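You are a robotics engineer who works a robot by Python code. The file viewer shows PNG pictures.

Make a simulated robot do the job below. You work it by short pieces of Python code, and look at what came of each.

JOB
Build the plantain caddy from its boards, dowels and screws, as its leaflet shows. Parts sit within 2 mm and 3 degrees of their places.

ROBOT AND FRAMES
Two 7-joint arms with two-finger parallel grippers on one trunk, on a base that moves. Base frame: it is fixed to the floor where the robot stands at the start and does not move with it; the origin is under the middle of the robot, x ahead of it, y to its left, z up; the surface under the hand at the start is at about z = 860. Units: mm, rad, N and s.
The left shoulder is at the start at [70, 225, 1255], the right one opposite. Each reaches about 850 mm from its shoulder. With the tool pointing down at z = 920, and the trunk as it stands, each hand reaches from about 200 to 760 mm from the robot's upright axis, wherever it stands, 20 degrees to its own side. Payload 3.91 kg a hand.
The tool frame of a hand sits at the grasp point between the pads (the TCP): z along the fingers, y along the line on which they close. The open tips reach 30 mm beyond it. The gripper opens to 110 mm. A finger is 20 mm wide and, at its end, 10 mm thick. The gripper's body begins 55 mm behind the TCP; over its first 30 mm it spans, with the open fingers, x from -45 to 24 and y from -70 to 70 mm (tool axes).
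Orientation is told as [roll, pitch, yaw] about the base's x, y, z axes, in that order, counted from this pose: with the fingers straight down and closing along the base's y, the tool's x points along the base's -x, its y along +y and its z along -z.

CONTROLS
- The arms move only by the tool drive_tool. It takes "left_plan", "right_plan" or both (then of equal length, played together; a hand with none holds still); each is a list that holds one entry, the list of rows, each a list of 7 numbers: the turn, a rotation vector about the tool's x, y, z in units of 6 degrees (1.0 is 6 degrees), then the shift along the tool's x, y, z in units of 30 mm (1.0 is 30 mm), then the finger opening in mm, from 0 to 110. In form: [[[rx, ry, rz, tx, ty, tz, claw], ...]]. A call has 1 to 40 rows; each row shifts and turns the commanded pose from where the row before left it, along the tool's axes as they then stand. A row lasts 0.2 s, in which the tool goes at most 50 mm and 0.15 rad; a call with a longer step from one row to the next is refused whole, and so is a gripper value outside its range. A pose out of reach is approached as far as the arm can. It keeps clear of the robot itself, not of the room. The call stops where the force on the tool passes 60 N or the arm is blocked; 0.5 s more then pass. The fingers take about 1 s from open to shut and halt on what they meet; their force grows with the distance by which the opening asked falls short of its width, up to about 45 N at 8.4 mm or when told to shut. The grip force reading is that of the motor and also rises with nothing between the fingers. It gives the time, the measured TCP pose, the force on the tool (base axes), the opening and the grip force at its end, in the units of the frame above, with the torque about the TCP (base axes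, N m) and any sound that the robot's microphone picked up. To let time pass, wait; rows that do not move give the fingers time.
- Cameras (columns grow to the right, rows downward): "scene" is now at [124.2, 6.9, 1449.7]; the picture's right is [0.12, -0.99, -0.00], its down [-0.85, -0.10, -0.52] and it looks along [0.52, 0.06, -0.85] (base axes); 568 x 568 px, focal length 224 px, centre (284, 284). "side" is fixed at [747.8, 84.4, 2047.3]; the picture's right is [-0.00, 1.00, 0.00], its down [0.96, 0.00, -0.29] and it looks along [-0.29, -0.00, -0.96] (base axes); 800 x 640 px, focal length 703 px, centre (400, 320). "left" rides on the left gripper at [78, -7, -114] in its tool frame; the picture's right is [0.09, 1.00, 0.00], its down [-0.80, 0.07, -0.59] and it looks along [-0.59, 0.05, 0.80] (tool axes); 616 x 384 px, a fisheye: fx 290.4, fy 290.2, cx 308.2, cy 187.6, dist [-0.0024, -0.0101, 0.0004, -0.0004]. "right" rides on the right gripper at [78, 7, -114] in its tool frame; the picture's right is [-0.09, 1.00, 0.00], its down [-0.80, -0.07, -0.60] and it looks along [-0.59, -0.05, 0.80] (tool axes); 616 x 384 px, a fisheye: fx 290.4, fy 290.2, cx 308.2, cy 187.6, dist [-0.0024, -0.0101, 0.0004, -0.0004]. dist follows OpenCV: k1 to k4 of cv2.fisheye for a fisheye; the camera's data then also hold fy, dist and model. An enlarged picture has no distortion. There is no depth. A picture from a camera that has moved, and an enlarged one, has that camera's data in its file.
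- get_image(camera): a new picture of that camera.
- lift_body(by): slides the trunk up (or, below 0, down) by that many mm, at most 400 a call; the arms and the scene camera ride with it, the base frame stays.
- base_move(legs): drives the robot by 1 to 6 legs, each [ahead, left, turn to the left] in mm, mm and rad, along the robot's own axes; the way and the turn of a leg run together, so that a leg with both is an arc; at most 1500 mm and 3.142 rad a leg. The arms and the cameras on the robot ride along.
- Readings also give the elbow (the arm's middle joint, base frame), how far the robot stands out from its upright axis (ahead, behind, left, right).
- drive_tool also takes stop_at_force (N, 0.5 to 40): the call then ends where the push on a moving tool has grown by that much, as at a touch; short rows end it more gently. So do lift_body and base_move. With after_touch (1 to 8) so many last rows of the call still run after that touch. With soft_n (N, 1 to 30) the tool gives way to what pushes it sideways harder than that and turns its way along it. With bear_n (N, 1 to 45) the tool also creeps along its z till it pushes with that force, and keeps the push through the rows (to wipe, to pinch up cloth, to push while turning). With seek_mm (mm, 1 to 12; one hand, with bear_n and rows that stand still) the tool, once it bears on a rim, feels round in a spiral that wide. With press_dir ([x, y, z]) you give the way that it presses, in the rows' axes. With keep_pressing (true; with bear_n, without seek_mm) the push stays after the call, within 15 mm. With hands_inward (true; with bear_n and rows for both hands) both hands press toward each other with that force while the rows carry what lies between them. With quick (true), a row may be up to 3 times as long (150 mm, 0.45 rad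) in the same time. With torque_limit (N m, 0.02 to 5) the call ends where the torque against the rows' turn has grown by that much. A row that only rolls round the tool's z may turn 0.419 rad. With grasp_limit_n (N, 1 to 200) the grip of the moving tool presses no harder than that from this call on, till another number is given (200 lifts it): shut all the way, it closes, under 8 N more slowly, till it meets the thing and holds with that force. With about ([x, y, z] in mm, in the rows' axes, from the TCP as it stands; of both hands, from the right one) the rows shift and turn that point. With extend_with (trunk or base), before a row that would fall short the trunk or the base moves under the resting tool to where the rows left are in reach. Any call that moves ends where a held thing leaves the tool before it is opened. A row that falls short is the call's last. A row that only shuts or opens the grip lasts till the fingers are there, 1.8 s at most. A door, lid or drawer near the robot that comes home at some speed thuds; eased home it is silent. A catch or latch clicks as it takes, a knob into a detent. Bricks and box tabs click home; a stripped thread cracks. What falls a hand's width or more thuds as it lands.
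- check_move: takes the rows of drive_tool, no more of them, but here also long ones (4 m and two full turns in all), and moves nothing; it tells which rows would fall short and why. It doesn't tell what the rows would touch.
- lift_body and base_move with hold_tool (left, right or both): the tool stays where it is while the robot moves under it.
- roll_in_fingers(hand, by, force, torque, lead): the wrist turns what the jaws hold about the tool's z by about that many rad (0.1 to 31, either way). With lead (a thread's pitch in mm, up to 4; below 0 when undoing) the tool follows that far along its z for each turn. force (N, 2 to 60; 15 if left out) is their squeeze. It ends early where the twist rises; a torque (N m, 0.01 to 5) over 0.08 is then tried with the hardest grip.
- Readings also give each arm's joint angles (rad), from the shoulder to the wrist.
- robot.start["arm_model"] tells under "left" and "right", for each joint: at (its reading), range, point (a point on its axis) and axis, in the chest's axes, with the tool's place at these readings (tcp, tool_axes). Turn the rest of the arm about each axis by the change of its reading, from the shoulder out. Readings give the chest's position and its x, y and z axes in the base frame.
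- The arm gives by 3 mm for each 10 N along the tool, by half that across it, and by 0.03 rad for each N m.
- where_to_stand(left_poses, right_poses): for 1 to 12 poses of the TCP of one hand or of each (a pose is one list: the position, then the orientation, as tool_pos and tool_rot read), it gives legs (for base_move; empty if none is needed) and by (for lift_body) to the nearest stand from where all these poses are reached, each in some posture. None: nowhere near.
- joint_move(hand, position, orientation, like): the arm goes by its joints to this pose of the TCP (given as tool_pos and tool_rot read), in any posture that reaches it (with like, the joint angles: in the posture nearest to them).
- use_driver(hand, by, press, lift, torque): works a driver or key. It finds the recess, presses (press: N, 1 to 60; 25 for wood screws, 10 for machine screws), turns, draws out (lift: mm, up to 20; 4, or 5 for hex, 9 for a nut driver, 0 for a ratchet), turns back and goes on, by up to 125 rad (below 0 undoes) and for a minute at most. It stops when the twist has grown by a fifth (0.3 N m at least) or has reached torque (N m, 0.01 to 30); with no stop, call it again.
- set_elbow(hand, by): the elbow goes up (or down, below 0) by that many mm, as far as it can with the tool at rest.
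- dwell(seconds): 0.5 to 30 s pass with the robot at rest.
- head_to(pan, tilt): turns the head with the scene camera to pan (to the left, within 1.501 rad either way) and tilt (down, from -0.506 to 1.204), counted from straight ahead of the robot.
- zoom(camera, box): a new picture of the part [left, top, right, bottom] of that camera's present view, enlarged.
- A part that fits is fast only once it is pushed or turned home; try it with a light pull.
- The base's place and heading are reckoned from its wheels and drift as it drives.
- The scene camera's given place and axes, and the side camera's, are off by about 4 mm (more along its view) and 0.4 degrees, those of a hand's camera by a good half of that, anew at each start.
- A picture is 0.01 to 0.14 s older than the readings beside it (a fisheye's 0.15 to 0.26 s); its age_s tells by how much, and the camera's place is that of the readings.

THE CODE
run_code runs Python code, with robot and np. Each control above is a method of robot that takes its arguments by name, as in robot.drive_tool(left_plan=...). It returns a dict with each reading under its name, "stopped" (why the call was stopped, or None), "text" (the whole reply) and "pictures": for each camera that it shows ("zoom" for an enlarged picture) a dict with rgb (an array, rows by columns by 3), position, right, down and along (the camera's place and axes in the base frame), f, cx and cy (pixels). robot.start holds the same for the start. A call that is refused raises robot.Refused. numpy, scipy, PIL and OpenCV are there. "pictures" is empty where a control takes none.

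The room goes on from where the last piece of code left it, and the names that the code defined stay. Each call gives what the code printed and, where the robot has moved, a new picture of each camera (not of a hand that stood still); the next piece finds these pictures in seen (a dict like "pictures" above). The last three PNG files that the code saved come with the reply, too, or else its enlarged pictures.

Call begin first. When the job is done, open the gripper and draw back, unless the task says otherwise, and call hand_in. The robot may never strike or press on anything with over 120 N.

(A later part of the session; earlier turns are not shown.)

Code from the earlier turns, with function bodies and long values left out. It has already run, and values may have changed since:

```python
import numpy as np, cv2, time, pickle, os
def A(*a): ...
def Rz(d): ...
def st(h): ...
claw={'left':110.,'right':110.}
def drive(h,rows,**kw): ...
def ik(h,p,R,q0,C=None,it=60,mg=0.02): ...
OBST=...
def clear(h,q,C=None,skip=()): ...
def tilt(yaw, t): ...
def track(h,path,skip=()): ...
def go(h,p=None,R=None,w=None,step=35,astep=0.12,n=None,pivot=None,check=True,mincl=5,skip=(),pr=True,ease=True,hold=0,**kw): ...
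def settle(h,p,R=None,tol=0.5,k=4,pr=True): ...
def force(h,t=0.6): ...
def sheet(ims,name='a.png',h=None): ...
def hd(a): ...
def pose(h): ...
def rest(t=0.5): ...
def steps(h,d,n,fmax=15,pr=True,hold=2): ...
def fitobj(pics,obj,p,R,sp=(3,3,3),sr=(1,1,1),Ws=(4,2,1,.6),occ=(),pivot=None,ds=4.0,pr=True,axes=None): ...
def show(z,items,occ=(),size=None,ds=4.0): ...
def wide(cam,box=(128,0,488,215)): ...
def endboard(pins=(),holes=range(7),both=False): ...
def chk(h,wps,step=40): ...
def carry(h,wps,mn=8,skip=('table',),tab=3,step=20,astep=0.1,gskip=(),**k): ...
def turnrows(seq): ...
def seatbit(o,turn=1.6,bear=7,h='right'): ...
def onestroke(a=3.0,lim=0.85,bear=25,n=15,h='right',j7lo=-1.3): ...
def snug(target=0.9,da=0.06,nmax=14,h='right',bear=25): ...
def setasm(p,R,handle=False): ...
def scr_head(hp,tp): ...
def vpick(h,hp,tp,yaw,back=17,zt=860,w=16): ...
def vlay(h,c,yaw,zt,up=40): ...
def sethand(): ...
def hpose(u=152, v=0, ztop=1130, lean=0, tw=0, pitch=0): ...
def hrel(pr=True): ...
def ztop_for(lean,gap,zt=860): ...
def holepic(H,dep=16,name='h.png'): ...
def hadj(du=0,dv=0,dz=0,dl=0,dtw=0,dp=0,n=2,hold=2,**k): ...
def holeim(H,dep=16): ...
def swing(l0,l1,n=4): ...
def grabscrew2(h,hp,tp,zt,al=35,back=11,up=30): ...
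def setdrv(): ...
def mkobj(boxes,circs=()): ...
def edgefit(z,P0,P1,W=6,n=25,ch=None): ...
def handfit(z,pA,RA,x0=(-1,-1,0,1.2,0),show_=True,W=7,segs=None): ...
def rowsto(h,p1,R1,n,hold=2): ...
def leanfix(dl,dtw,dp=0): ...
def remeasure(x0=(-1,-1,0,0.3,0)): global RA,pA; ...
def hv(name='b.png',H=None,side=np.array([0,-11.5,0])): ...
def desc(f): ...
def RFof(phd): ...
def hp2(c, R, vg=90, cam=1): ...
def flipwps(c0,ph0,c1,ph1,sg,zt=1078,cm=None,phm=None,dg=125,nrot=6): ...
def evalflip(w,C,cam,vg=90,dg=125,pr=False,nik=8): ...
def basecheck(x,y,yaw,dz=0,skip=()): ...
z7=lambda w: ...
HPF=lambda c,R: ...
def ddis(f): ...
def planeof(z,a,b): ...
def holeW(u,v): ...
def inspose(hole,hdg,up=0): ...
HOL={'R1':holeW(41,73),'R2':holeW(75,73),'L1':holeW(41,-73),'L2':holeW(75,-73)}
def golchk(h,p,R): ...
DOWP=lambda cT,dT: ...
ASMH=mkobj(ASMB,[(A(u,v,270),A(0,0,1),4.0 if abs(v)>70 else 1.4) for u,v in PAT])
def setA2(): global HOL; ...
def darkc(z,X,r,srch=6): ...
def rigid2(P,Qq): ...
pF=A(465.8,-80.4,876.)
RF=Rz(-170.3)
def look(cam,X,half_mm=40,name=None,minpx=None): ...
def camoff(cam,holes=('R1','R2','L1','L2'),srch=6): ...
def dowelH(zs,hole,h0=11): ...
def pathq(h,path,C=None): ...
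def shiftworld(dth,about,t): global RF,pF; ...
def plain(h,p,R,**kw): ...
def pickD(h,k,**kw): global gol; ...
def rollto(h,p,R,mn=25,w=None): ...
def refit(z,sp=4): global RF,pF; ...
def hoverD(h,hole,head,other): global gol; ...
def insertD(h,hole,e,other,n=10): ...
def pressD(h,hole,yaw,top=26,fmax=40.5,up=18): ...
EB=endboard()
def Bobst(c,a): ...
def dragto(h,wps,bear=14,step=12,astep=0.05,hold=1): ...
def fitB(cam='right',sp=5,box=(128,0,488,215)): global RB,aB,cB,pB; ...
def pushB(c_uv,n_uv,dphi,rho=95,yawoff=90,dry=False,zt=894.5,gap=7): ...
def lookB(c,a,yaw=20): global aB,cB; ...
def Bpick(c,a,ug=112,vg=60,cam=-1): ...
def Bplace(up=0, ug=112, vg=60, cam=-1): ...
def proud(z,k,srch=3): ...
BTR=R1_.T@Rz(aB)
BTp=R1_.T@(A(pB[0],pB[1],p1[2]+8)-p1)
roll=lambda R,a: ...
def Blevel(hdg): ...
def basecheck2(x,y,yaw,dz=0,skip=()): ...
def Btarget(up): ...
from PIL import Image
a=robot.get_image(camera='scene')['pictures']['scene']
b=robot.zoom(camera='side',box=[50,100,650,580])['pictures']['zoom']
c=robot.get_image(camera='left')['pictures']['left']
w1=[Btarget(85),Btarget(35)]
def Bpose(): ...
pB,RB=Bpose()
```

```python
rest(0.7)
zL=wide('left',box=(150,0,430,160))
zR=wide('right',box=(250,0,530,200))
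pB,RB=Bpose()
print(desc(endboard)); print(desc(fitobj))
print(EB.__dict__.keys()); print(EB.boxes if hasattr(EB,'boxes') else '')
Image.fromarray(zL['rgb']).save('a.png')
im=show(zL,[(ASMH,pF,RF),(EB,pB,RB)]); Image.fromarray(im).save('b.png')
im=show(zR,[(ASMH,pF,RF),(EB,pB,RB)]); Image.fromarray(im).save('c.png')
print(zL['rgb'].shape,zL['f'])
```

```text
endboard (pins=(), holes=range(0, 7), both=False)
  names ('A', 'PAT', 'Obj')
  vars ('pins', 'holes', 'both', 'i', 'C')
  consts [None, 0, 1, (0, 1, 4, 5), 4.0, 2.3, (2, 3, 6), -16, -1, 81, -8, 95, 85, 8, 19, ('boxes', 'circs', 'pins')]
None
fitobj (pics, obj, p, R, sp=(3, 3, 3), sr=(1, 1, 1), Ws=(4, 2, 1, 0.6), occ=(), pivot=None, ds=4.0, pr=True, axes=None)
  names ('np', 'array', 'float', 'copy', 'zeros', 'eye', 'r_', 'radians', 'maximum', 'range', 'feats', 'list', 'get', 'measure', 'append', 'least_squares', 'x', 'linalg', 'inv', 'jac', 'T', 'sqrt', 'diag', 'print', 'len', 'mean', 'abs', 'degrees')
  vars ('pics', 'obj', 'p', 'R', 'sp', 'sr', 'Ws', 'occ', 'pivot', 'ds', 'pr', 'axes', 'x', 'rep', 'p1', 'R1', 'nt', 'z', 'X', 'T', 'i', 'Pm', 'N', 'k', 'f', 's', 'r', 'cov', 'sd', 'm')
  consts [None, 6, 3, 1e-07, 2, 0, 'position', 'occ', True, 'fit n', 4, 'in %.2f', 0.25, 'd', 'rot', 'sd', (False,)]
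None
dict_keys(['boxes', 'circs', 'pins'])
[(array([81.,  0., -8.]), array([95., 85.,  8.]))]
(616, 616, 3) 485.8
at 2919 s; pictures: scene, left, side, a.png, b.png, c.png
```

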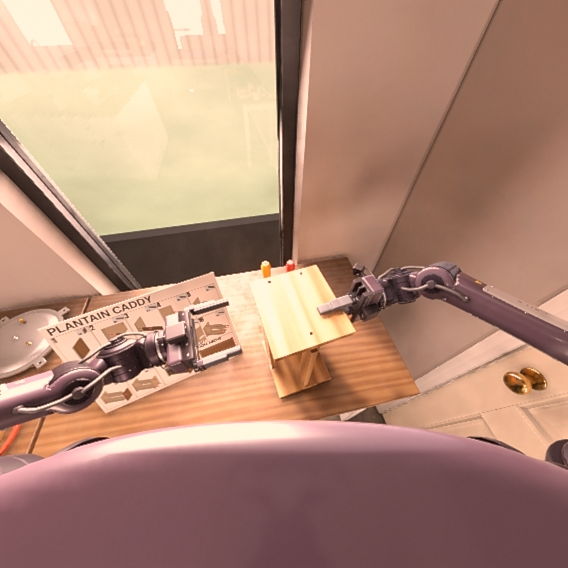

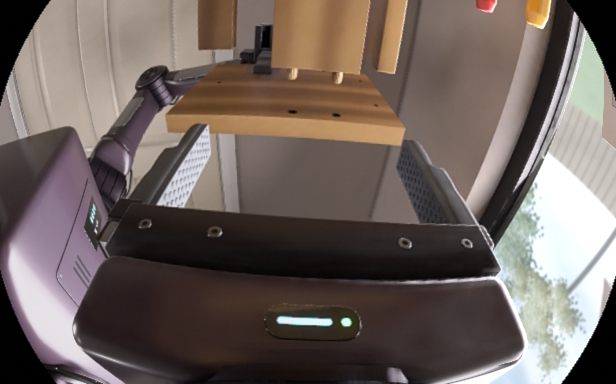

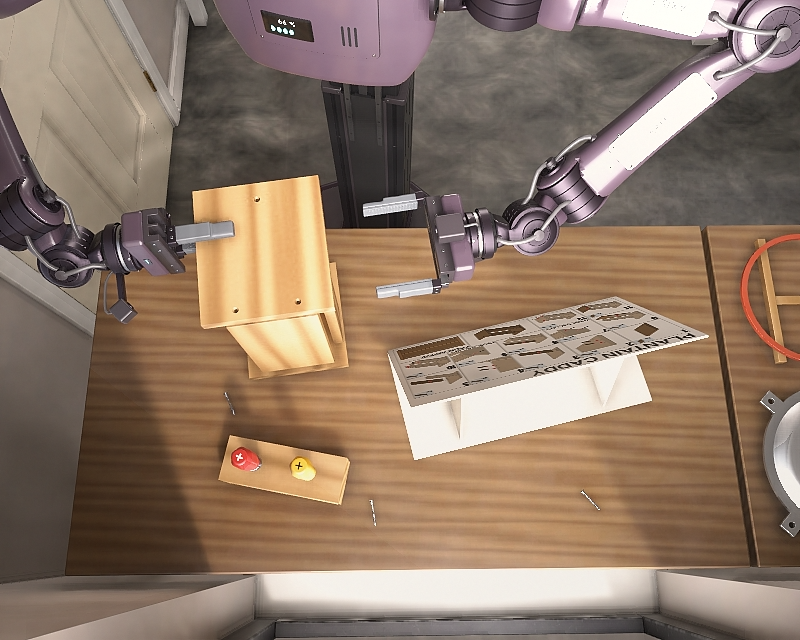

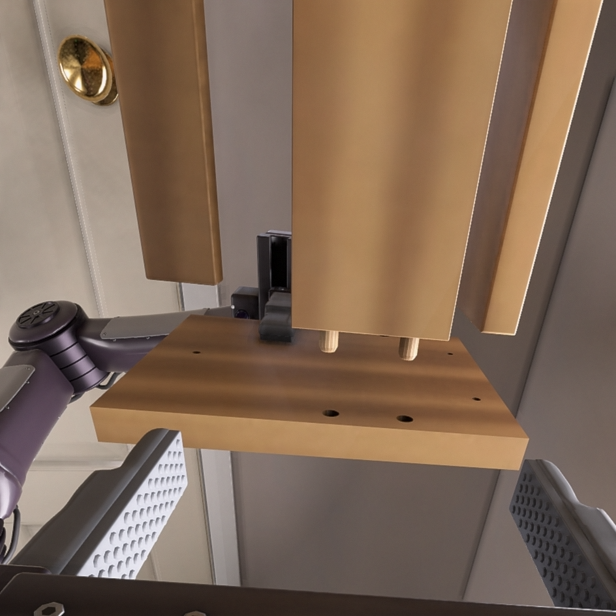

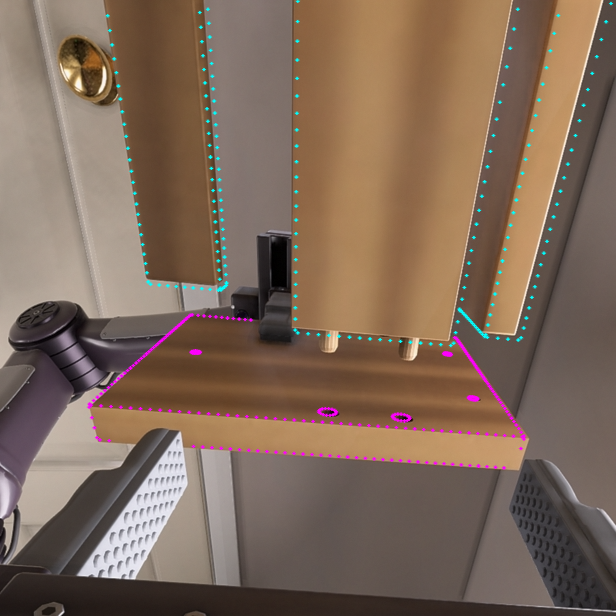

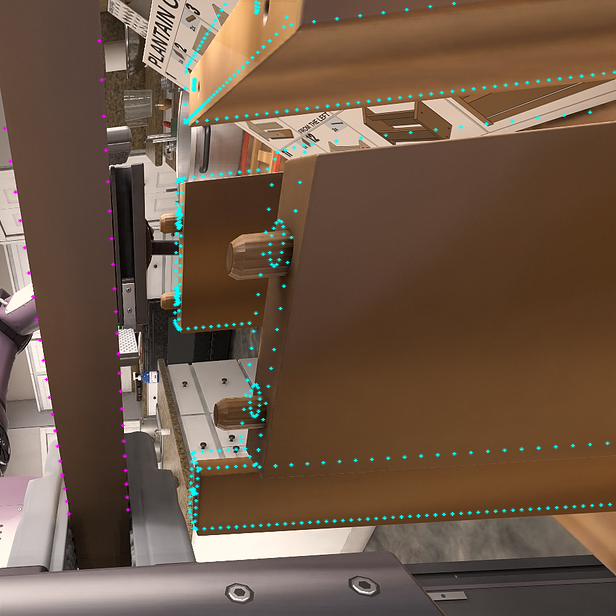

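```python
from copy import deepcopy
ASMN=mkobj([(c,hs) for c,hs in ASMH.boxes]) if False else deepcopy(ASMH)
ASMN.circs=[]
print(ASMH.boxes, ASMH.pins)
def fitA(pics,p=None,R=None,sp=(5,5,3),sr=(0.7,0.7,1.5),Ws=(5,4,3,2,1,0.6)):
    p=pF if p is None else p; R=RF if R is None else R
    return fitobj(pics,ASMN,p,R,sp=sp,sr=sr,Ws=Ws,ds=3.0,pivot=A(58,0,270))
rL=fitA([zL]); rR=fitA([zR]); rLR=fitA([zL,zR])
for r_ in (rL,rR,rLR): print(r_[0]+r_[1]@A(58,0,270), np.degrees(np.arctan2(r_[1][1,0],r_[1][0,0])), r_[1][:,2])
bL=fitobj([zL],EB,pB,RB,sp=(3,3,3),sr=(1,1,1),Ws=(3,2,1,0.6),ds=3.0,pivot=A(58,0,0))
print(bL[0]+bL[1]@A(58,0,0), np.degrees(np.arctan2(bL[1][1,0],bL[1][0,0])), bL[1][:,2], pB+RB@A(58,0,0))
im=show(zL,[(ASMN,rL[0],rL[1]),(EB,bL[0],bL[1])]); Image.fromarray(im).save('b.png')
im=show(zR,[(ASMN,rR[0],rR[1]),(EB,pB,RB)]); Image.fromarray(im).save('c.png')
```

```text
[(array([81.,  0., -8.]), array([95., 85.,  8.])), (array([ 58.,  73., 135.]), array([ 32.,   8., 135.])), (array([ 58., -73., 135.]), array([ 32.,   8., 135.])), (array([  0.,   0., 135.]), array([  8. ,  61.5, 135. ])), (array([152.,   0., 135.]), array([ 18.,   8., 135.]))] []
fit n [289] in 0.57 d [-2.13  5.29 -0.97] rot [ 0.43  0.04 -0.01] sd [0.53 1.04 0.28] [0.07 0.04 0.04]
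fit n [433] in 0.75 d [-2.91 -3.37 -0.22] rot [0.03 0.11 0.06] sd [0.3  0.29 0.14] [0.02 0.02 0.02]
fit n [294, 431] in 0.62 d [-3.2  -3.19 -0.14] rot [0.02 0.12 0.03] sd [0.26 0.27 0.12] [0.02 0.02 0.02]
[ 406.74  -94.09 1144.07] -171.26307972214735 [ 0.   -0.01  1.  ]
[ 407.06  -96.21 1145.09] -171.19198660092192 [ 0. -0.  1.]
[ 407.03  -96.1  1145.06] -171.2221152296978 [ 0. -0.  1.]
fit n [397] in 0.70 d [ 1.36  6.72 -0.4 ] rot [ 0.16 -0.01 -0.16] sd [0.5  0.46 0.14] [0.02 0.02 0.03]
[ 408.75  -91.04 1180.15] -171.27282982323192 [ 0.    0.01 -1.  ] [ 407.89  -93.58 1180.74]
at 2919 s; pictures: b.png, c.png
```

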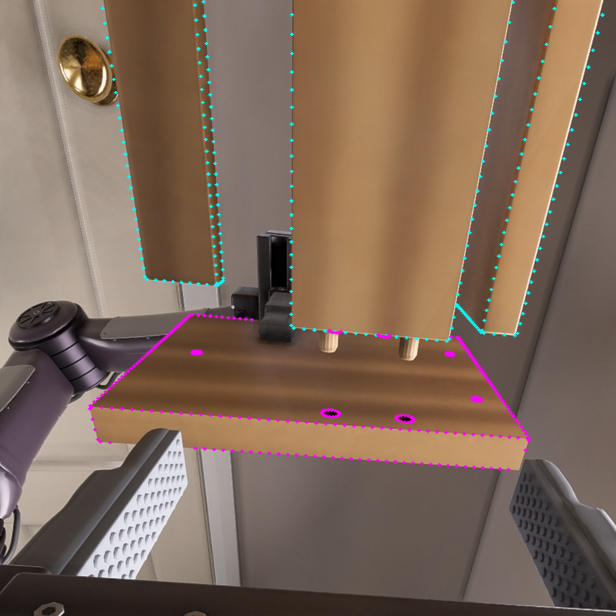

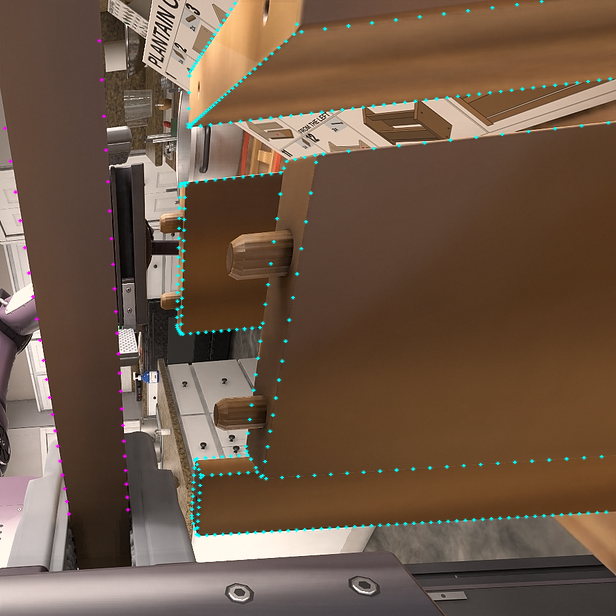

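```python
pF=rLR[0].copy(); pF[2]=876; RF=Rz(-171.22); 
pF=A(407.03,-96.1,876)-RF@A(58,0,0)
setA2()
pT,RT=Btarget(17)
pT=pT+A(-0.5,-0.2,0)
print(pT,RT)
OBST.pop('B',None)
r=go('right',pT,RT,step=6,skip=('dowels','rail1','botb','hand'),stop_at_force=4)
settle('right',pT,RT,tol=0.3)
rest(0.8); st('right')
pB,RB=Bpose(); print(pB+RB@A(58,0,0),RB)
zL=wide('left',box=(150,0,430,160))
zR=wide('right',box=(250,0,450,160))
z1=look('left',holeW(58,-73)+A(0,0,12),32)
sheet([zL['rgb'],zR['rgb'],z1['rgb']],'a.png')
```

```text
[ 364.35 -165.78 1171.  ] [[ 0.99 -0.   -0.16]
 [ 0.16  0.    0.99]
 [ 0.   -1.    0.  ]]
right p [ 364.3 -165.4 1170.7] z [-0.16, 0.987, 0.006] y [-0.004, 0.006, -1.0] F [-0.2, -0.7, -3.9] M [-0.22, 0.07, 0.05] w 15.9 g 45.1 | q [0.82, 1.08, -1.18, 1.79, -0.75, 1.12, -1.02] el [107.0, -504.0, 1295.0] 
right p [ 364.3 -166.2 1170.9] z [-0.162, 0.987, 0.01] y [0.004, 0.011, -1.0] F [0.7, 0.6, -3.1] M [-0.2, 0.1, -0.02] w 15.9 g 44.9 | q [0.82, 1.08, -1.18, 1.79, -0.74, 1.13, -1.03] el [110.0, -505.0, 1296.0] 
right p [ 364.3 -166.3 1170.9] z [-0.161, 0.987, 0.007] y [0.005, 0.008, -1.0] F [-0.5, -0.2, -3.5] M [-0.23, 0.07, 0.04] w 15.9 g 45.4 | q [0.82, 1.08, -1.18, 1.79, -0.75, 1.13, -1.03] el [110.0, -505.0, 1296.0] 
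[ 406.4   -96.72 1163.37] [[-0.99 -0.15  0.01]
 [-0.15  0.99  0.  ]
 [-0.01  0.   -1.  ]]
at 2924 s; pictures: scene, right, side, a.png
```

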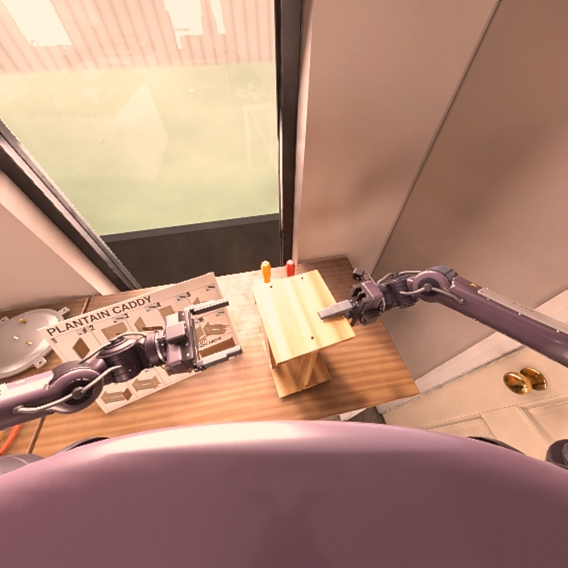

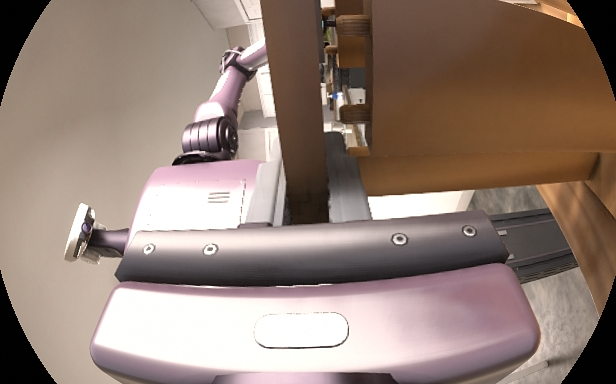

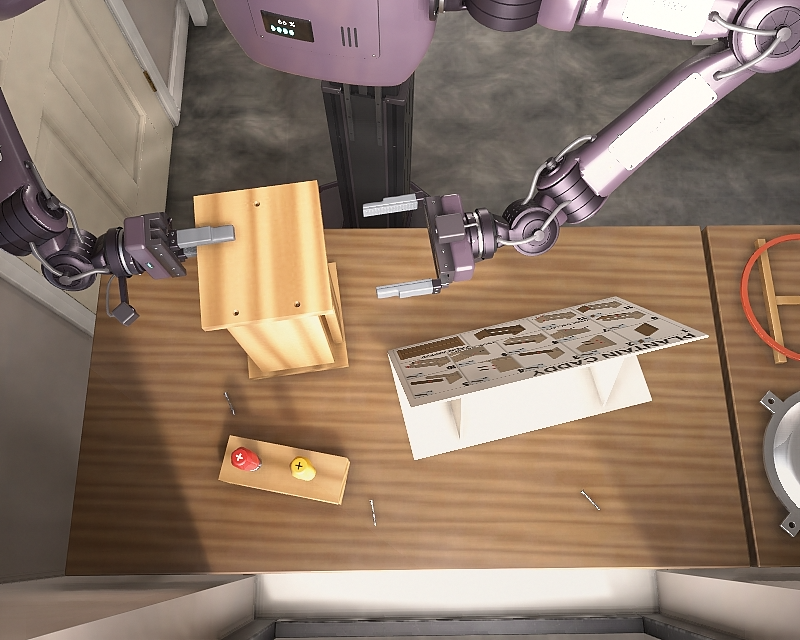

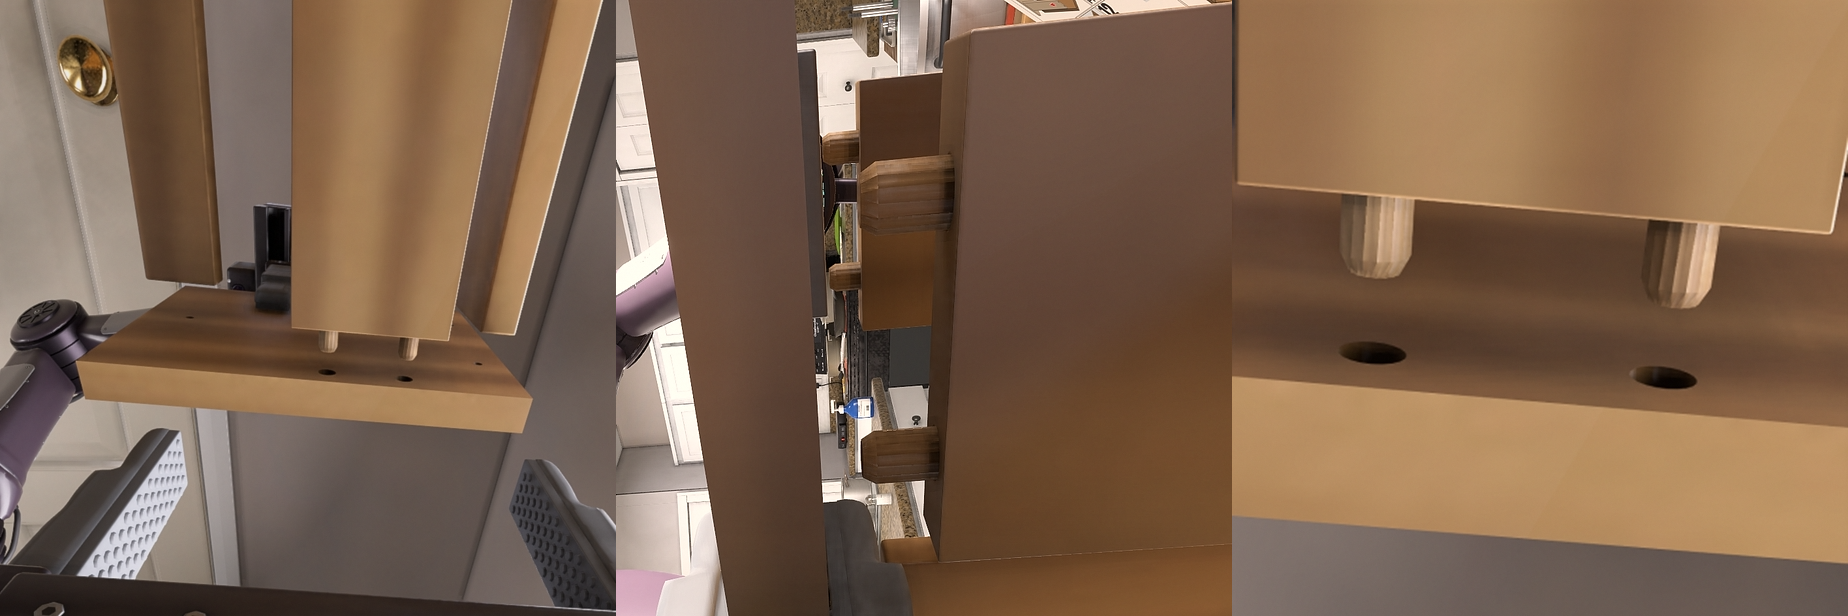

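```python
zL1,z11,zR1=zL,z1,zR
def setB():
    pB,RB=Bpose(); OBST['B']=(pB+RB@A(81,0,-8),RB,A(95,85,8))
setB()
c=holeW(58,-73)
for hdg in (-45,-50,-55):
    p=c-hd(hdg)*125; p[2]=1165
    R=tilt(hdg,90)
    try:
        print(hdg,p, chk('left',p,R) if False else '')
        print(ik('left',p,R) if False else '')
    except Exception as e: print(e)
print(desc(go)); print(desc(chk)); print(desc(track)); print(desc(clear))
```

```text
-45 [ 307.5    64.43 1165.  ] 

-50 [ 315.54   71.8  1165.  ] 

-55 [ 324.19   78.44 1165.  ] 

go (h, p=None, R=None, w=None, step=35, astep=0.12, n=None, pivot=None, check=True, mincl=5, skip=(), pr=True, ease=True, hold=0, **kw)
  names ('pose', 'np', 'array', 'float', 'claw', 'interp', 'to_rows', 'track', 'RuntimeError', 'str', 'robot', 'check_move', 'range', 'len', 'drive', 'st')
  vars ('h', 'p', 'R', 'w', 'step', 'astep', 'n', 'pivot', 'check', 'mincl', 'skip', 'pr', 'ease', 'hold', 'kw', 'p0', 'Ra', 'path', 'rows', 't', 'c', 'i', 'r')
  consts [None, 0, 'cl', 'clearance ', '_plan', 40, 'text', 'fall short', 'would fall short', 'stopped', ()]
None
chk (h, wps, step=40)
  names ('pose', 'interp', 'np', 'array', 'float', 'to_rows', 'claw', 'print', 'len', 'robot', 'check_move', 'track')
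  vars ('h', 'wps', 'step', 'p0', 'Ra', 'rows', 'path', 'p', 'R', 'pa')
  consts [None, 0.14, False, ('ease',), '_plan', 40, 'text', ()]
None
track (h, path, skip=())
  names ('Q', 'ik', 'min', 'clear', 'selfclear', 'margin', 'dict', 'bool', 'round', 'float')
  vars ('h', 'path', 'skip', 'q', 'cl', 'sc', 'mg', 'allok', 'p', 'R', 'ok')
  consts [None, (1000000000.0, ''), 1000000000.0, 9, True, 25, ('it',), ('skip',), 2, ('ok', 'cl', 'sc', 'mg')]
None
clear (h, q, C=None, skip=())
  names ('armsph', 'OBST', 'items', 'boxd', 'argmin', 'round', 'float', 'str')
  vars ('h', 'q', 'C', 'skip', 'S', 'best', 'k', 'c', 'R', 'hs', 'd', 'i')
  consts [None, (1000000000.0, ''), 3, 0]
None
at 2924 s; pictures: none, as the robot has not moved
```

```python
p=c-hd(-48)*128; p[2]=1165
try:
    r=go('left',p,tilt(-48,90),w=40,mincl=10)
    rest(0.8)
    zL2=wide('left',box=(150,0,450,160))
    z12=look('left',holeW(58,-73)+A(0,0,12),32)
    sheet([zL2['rgb'],z12['rgb']],'a.png')
except Exception as e: print('ERR',e)
```

```text
left p [ 309.8   70.6 1165.9] z [0.668, -0.744, 0.003] y [0.744, 0.668, -0.004] F [-0.4, -1.1, 0.0] M [-0.01, -0.01, 0.0] w 40.3 g 0.1 | q [0.91, 1.31, -2.58, 2.51, 1.22, 0.26, 0.41] el [236.0, 483.0, 1328.0]
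at 2926 s; pictures: scene, left, side, a.png
```

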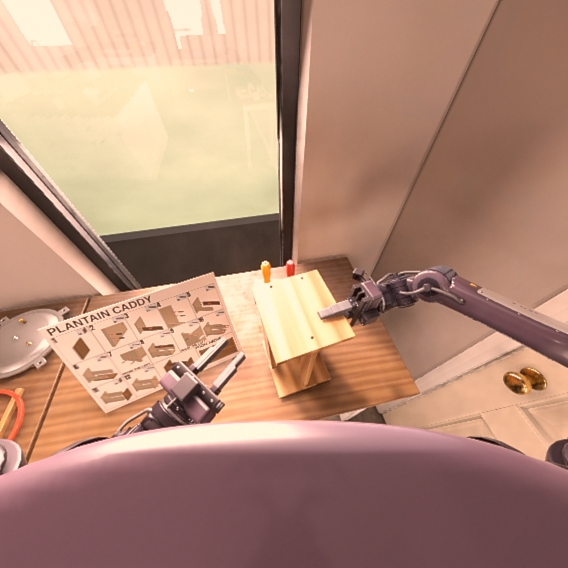

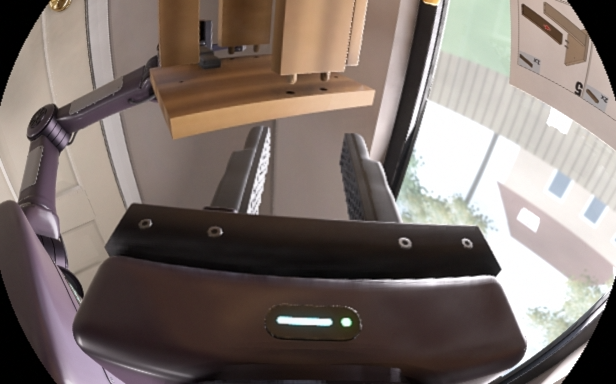

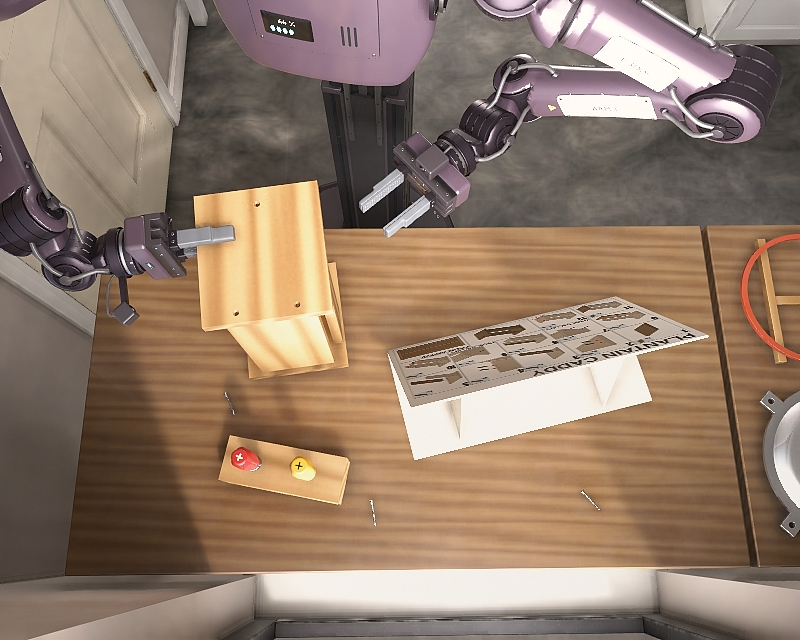

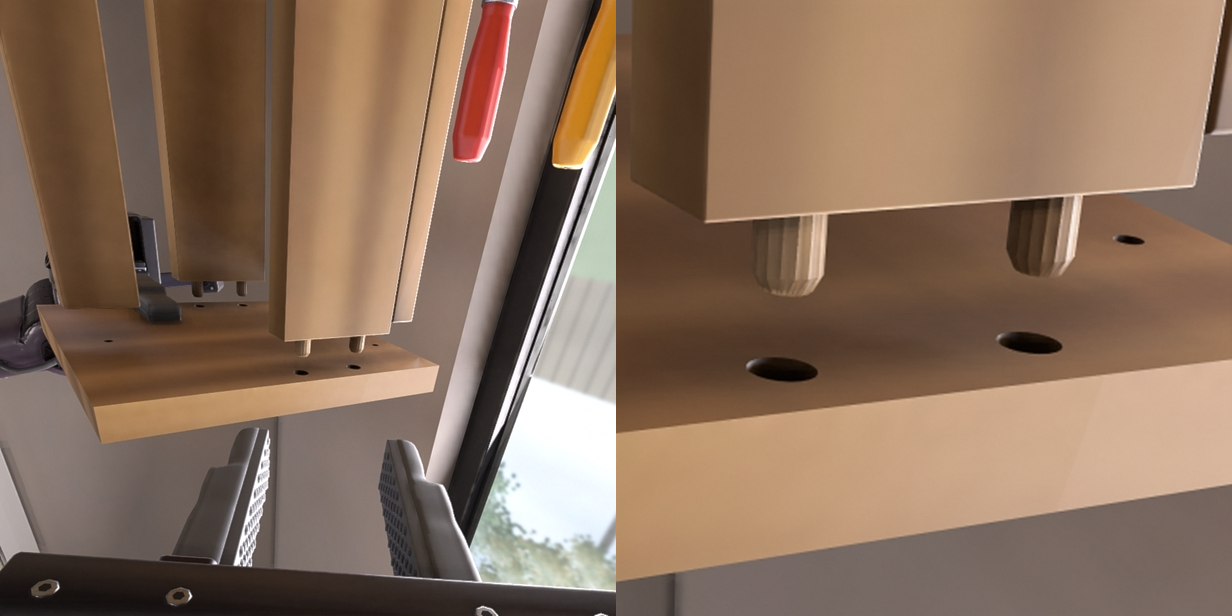

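```python
z22=look('left',holeW(58,73)+A(0,0,12),32)
sheet([z11['rgb'],z12['rgb'],z22['rgb']],'a.png')
def ray(z,u,v):
    d=np.array(z['along'])+np.array(z['right'])*(u-z['cx'])/z['f']+np.array(z['down'])*(v-z['cy'])/z['f']
    return d/np.linalg.norm(d)
def azoff(z,dw,ho,X):
    a=ray(z,*dw); b=ray(z,*ho); C=np.array(z['position']); D=np.linalg.norm((X-C)[:2])
    aa=np.arctan2(a[1],a[0]); bb=np.arctan2(b[1],b[0])
    n=A(-np.sin(aa),np.cos(aa))  if False else np.array([-np.sin(aa),np.cos(aa)])
    dz=D*(b[2]/np.hypot(*b[:2])-a[2]/np.hypot(*a[:2]))
    return n,D*(bb-aa),dz
obs=[(z11,(144,255),(141,352),HOL['L2']),(z11,(447,285),(431,377),HOL['L1']),
     (z12,(789-616,272),(782-616,369),HOL['L2']),(z12,(1041-616,252),(1029-616,342.5),HOL['L1'])]
for o in obs: print(azoff(*o))
print(HOL)
```

```text
(array([0.99, 0.14]), np.float64(0.16172470648256004), np.float64(10.782435816686572))
(array([0.96, 0.29]), np.float64(-0.3575532233482807), np.float64(10.489521949351111))
(array([0.76, 0.65]), np.float64(-0.1773562047515391), np.float64(10.482330269387186))
(array([0.68, 0.73]), np.float64(-0.08698700476220163), np.float64(10.416664403518745))
{'R1': array([ 434.97, -165.65, 1146.  ]), 'R2': array([ 401.37, -170.84, 1146.  ]), 'L1': array([ 412.69,  -21.36, 1146.  ]), 'L2': array([ 379.09,  -26.55, 1146.  ])}
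at 2926 s; pictures: a.png
```

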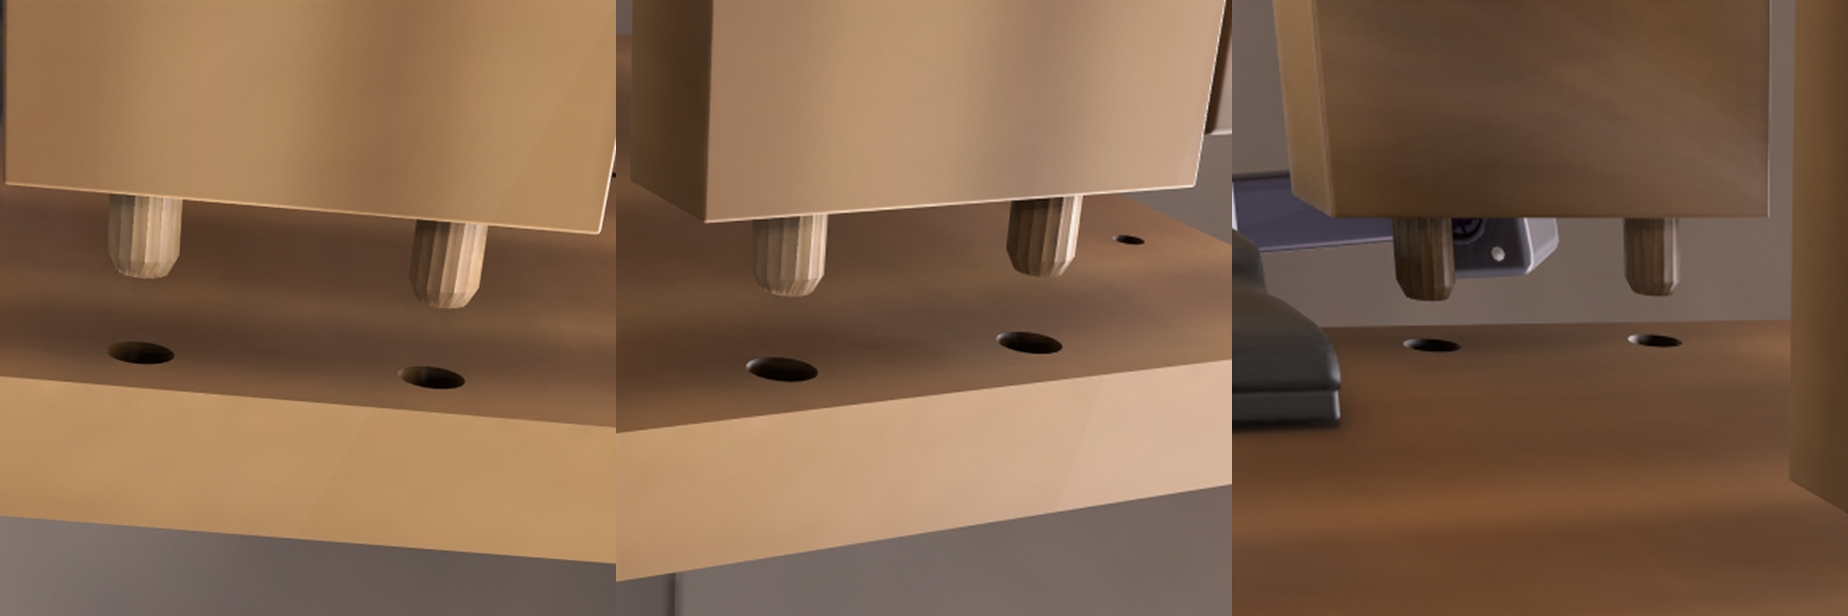

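```python
for o in [(z22,(192,280),(199.5,345),HOL['R2']),(z22,(420,278),(422.5,341),HOL['R1'])]: print(azoff(*o))
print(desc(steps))
F0=force('right'); print(F0)
OBST.pop('B',None)
SK=('dowels','rail1','botb','hand','rail-1')
steps('right',A(0,0,-1.5),6,fmax=7)
rest(0.6); st('right')
z12=look('left',holeW(58,-73)+A(0,0,12),32); z22=look('left',holeW(58,73)+A(0,0,12),32)
sheet([z12['rgb'],z22['rgb']],'a.png')
```

```text
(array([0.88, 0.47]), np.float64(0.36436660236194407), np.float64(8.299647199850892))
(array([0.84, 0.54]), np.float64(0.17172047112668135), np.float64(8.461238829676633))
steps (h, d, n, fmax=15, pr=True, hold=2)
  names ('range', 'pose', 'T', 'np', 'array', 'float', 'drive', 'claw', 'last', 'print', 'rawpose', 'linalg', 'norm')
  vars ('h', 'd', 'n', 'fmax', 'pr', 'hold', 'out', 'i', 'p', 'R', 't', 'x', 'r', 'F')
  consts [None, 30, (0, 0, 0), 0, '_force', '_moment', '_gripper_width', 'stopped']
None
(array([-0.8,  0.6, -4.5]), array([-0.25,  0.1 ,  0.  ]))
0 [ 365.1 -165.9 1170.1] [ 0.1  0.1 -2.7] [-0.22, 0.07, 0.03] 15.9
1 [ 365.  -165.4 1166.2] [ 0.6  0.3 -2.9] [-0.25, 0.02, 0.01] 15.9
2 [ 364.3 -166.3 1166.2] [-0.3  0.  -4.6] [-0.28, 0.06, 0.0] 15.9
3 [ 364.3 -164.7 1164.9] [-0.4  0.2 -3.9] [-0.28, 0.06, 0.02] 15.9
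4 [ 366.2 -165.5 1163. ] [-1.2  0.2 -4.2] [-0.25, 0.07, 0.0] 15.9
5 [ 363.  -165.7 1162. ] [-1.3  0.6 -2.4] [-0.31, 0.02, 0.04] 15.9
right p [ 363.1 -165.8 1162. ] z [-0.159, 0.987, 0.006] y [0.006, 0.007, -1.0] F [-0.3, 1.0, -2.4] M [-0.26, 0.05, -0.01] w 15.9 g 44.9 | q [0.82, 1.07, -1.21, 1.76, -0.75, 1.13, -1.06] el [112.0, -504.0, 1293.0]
at 2932 s; pictures: scene, right, side, a.png
```

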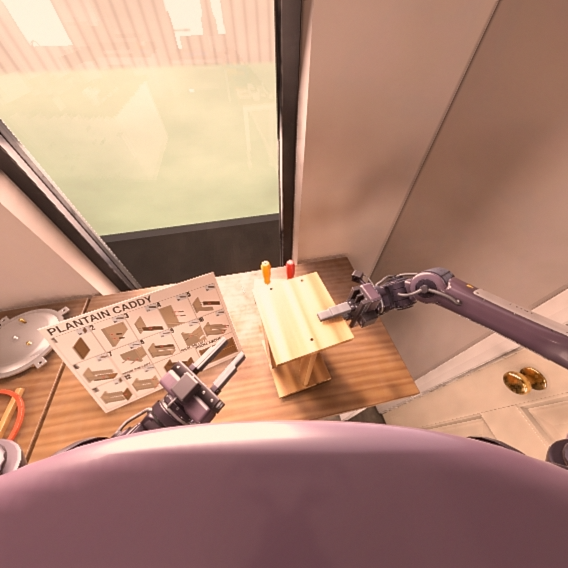

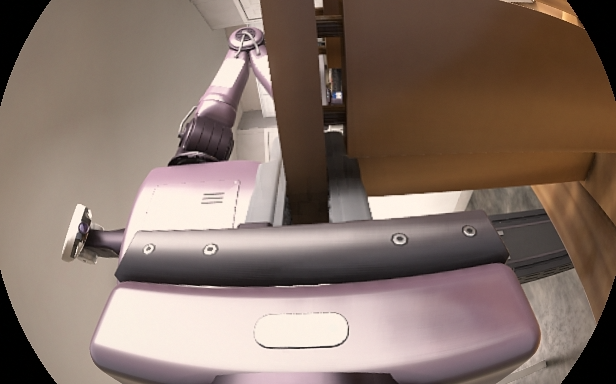

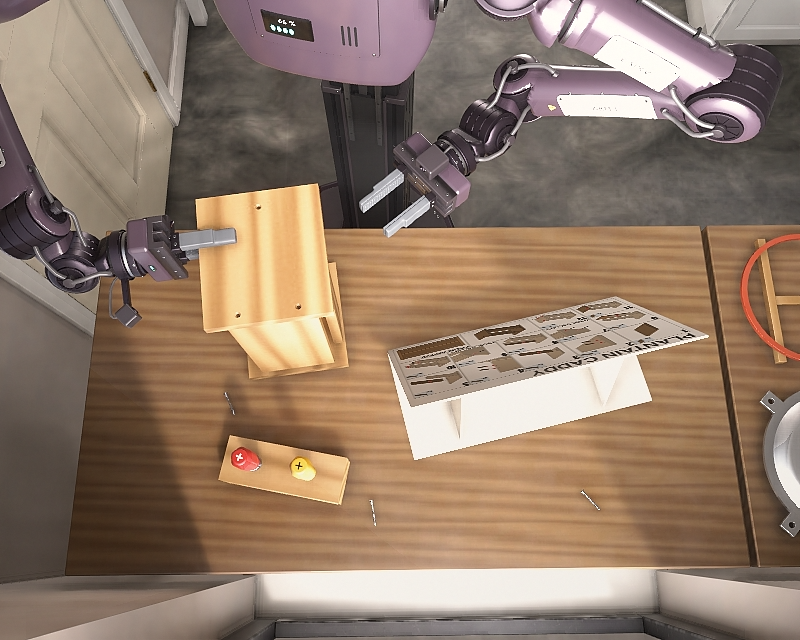

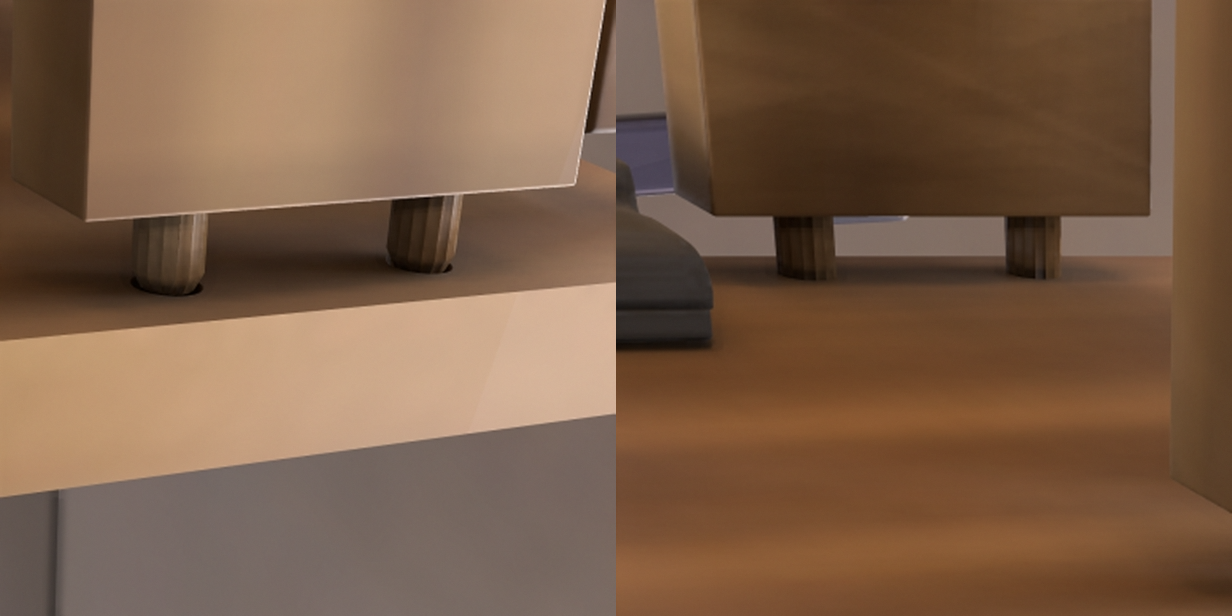

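```python
from scipy.spatial.transform import Rotation as Rot
def rotrow(h,axisW,ang,piv,shift=A(0,0,0),hold=3,**kw):
    p,R=pose(h)
    Rw=Rot.from_rotvec(np.array(axisW)*ang).as_matrix()
    p1=piv+Rw@(p-piv)+shift
    rv=R.T@(np.array(axisW)*ang)
    t=R.T@(p1-p)
    w=claw[h] if isinstance(claw,dict) else claw(h)
    rows=[list(np.degrees(rv)/6)+list(t/30)+[w]]+[[0,0,0,0,0,0,w]]*hold
    return drive(h,rows,**kw)
uW=RF@A(1,0,0)
print(claw, uW)
# rotation about +u (pointing to -x): left side (+y) goes down
r=rotrow('right',uW,0.014,holeW(58,73)+A(0,0,8),shift=A(0,0,-0.8))
st('right')
rest(0.6); st('right')
z12=look('left',holeW(58,-73)+A(0,0,12),32); z22=look('left',holeW(58,73)+A(0,0,12),32)
sheet([z12['rgb'],z22['rgb']],'a.png')
```

```text
{'left': 40.0, 'right': 0.0} [-0.99 -0.15  0.  ]
right p [ 363.1 -165.6 1161.6] z [-0.161, 0.987, -0.004] y [0.008, -0.003, -1.0] F [-0.8, 0.9, -0.6] M [-0.48, 0.05, -0.01] w 15.9 g 44.9 | q [0.83, 1.07, -1.21, 1.77, -0.76, 1.12, -1.06] el [112.0, -501.0, 1294.0] 
right p [ 363.1 -165.6 1161.6] z [-0.161, 0.987, -0.004] y [0.008, -0.003, -1.0] F [-0.4, 0.0, -2.7] M [-0.13, 0.08, -0.01] w 15.9 g 45.0 | q [0.83, 1.07, -1.21, 1.77, -0.76, 1.12, -1.06] el [112.0, -501.0, 1294.0]
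at 2933 s; pictures: scene, side, a.png
```

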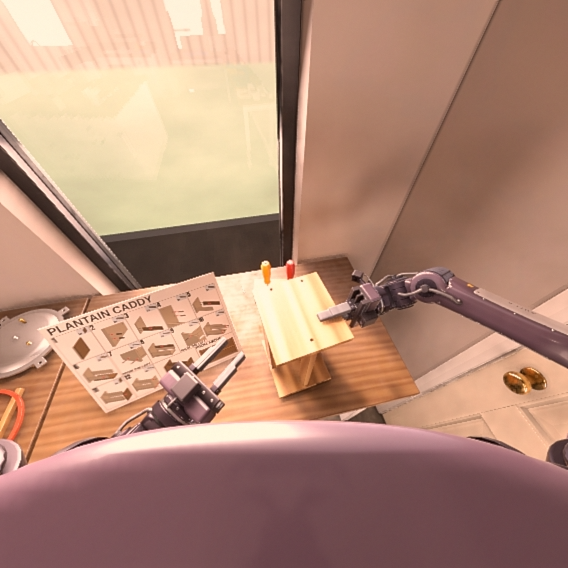

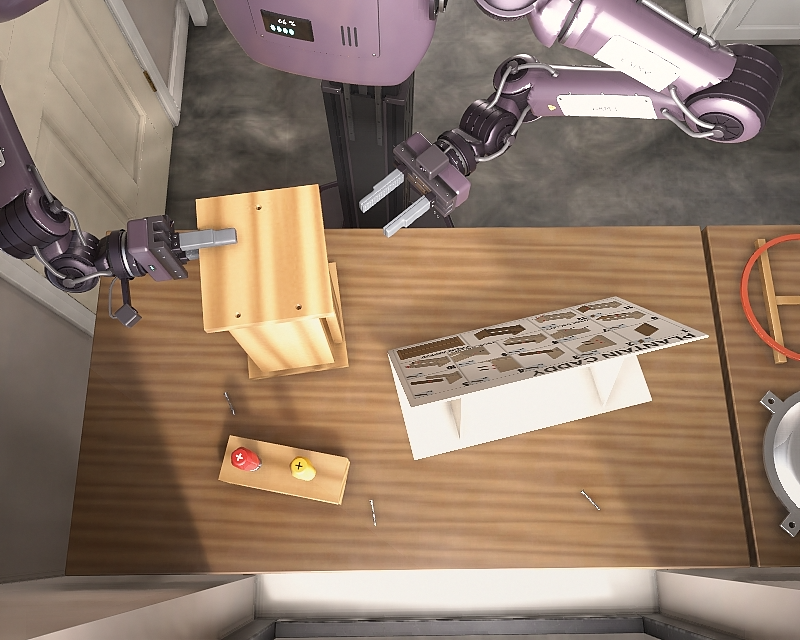

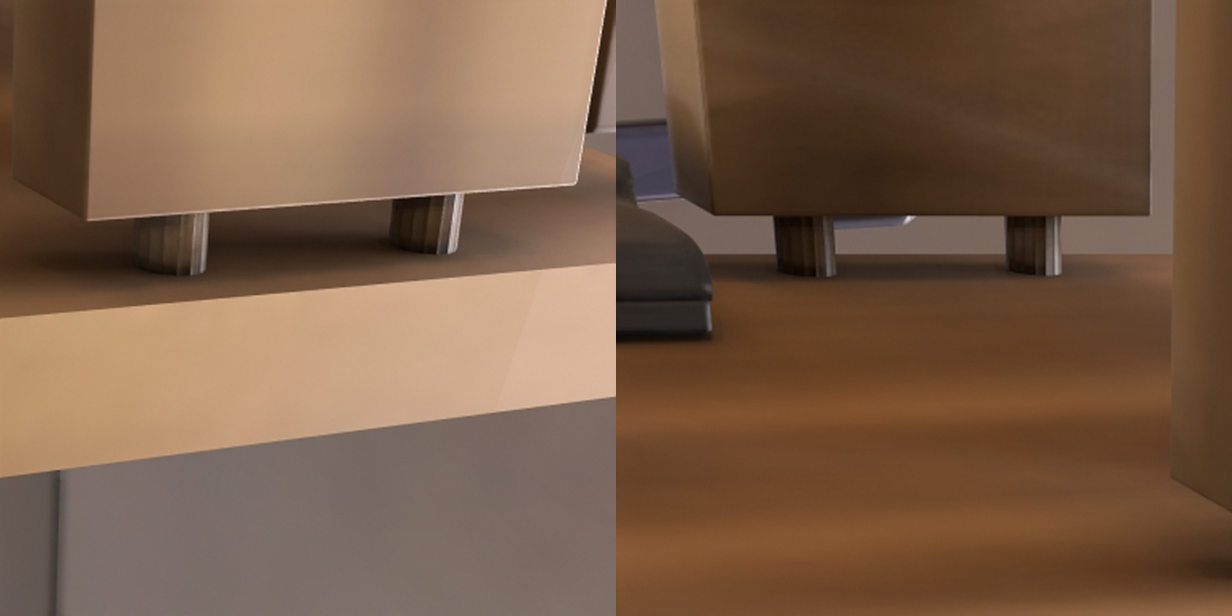

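```python
steps('right',A(0,0,-1.2),5,fmax=11)
rest(0.6); st('right')
z12=look('left',holeW(58,-73)+A(0,0,12),32); z22=look('left',holeW(58,73)+A(0,0,12),32)
sheet([z12['rgb'],z22['rgb']],'a.png')
```

```text
0 [ 364.6 -164.4 1160.7] [-2.1 -0.4  1.7] [-0.16, -0.02, -0.06] 15.9
1 [ 365.8 -164.7 1161. ] [-1.  -0.9  4.3] [-0.1, -0.04, -0.06] 15.9
2 [ 365.8 -164.7 1160.6] [-1.  -0.9  6.9] [-0.01, -0.03, -0.05] 15.9
3 [ 364.4 -166.1 1159.8] [-1.4 -1.  10.2] [-0.04, -0.06, -0.07] 15.9
4 [ 364.4 -166.1 1159.7] [-1.5 -0.2  9.8] [0.06, -0.05, -0.03] 15.9
right p [ 364.4 -166.1 1159.7] z [-0.16, 0.987, 0.002] y [0.017, 0.005, -1.0] F [-1.4, -0.6, 10.5] M [0.0, -0.09, -0.12] w 15.9 g 44.6 | q [0.83, 1.06, -1.22, 1.76, -0.76, 1.13, -1.08] el [113.0, -503.0, 1293.0]
at 2938 s; pictures: scene, left, side, a.png
```

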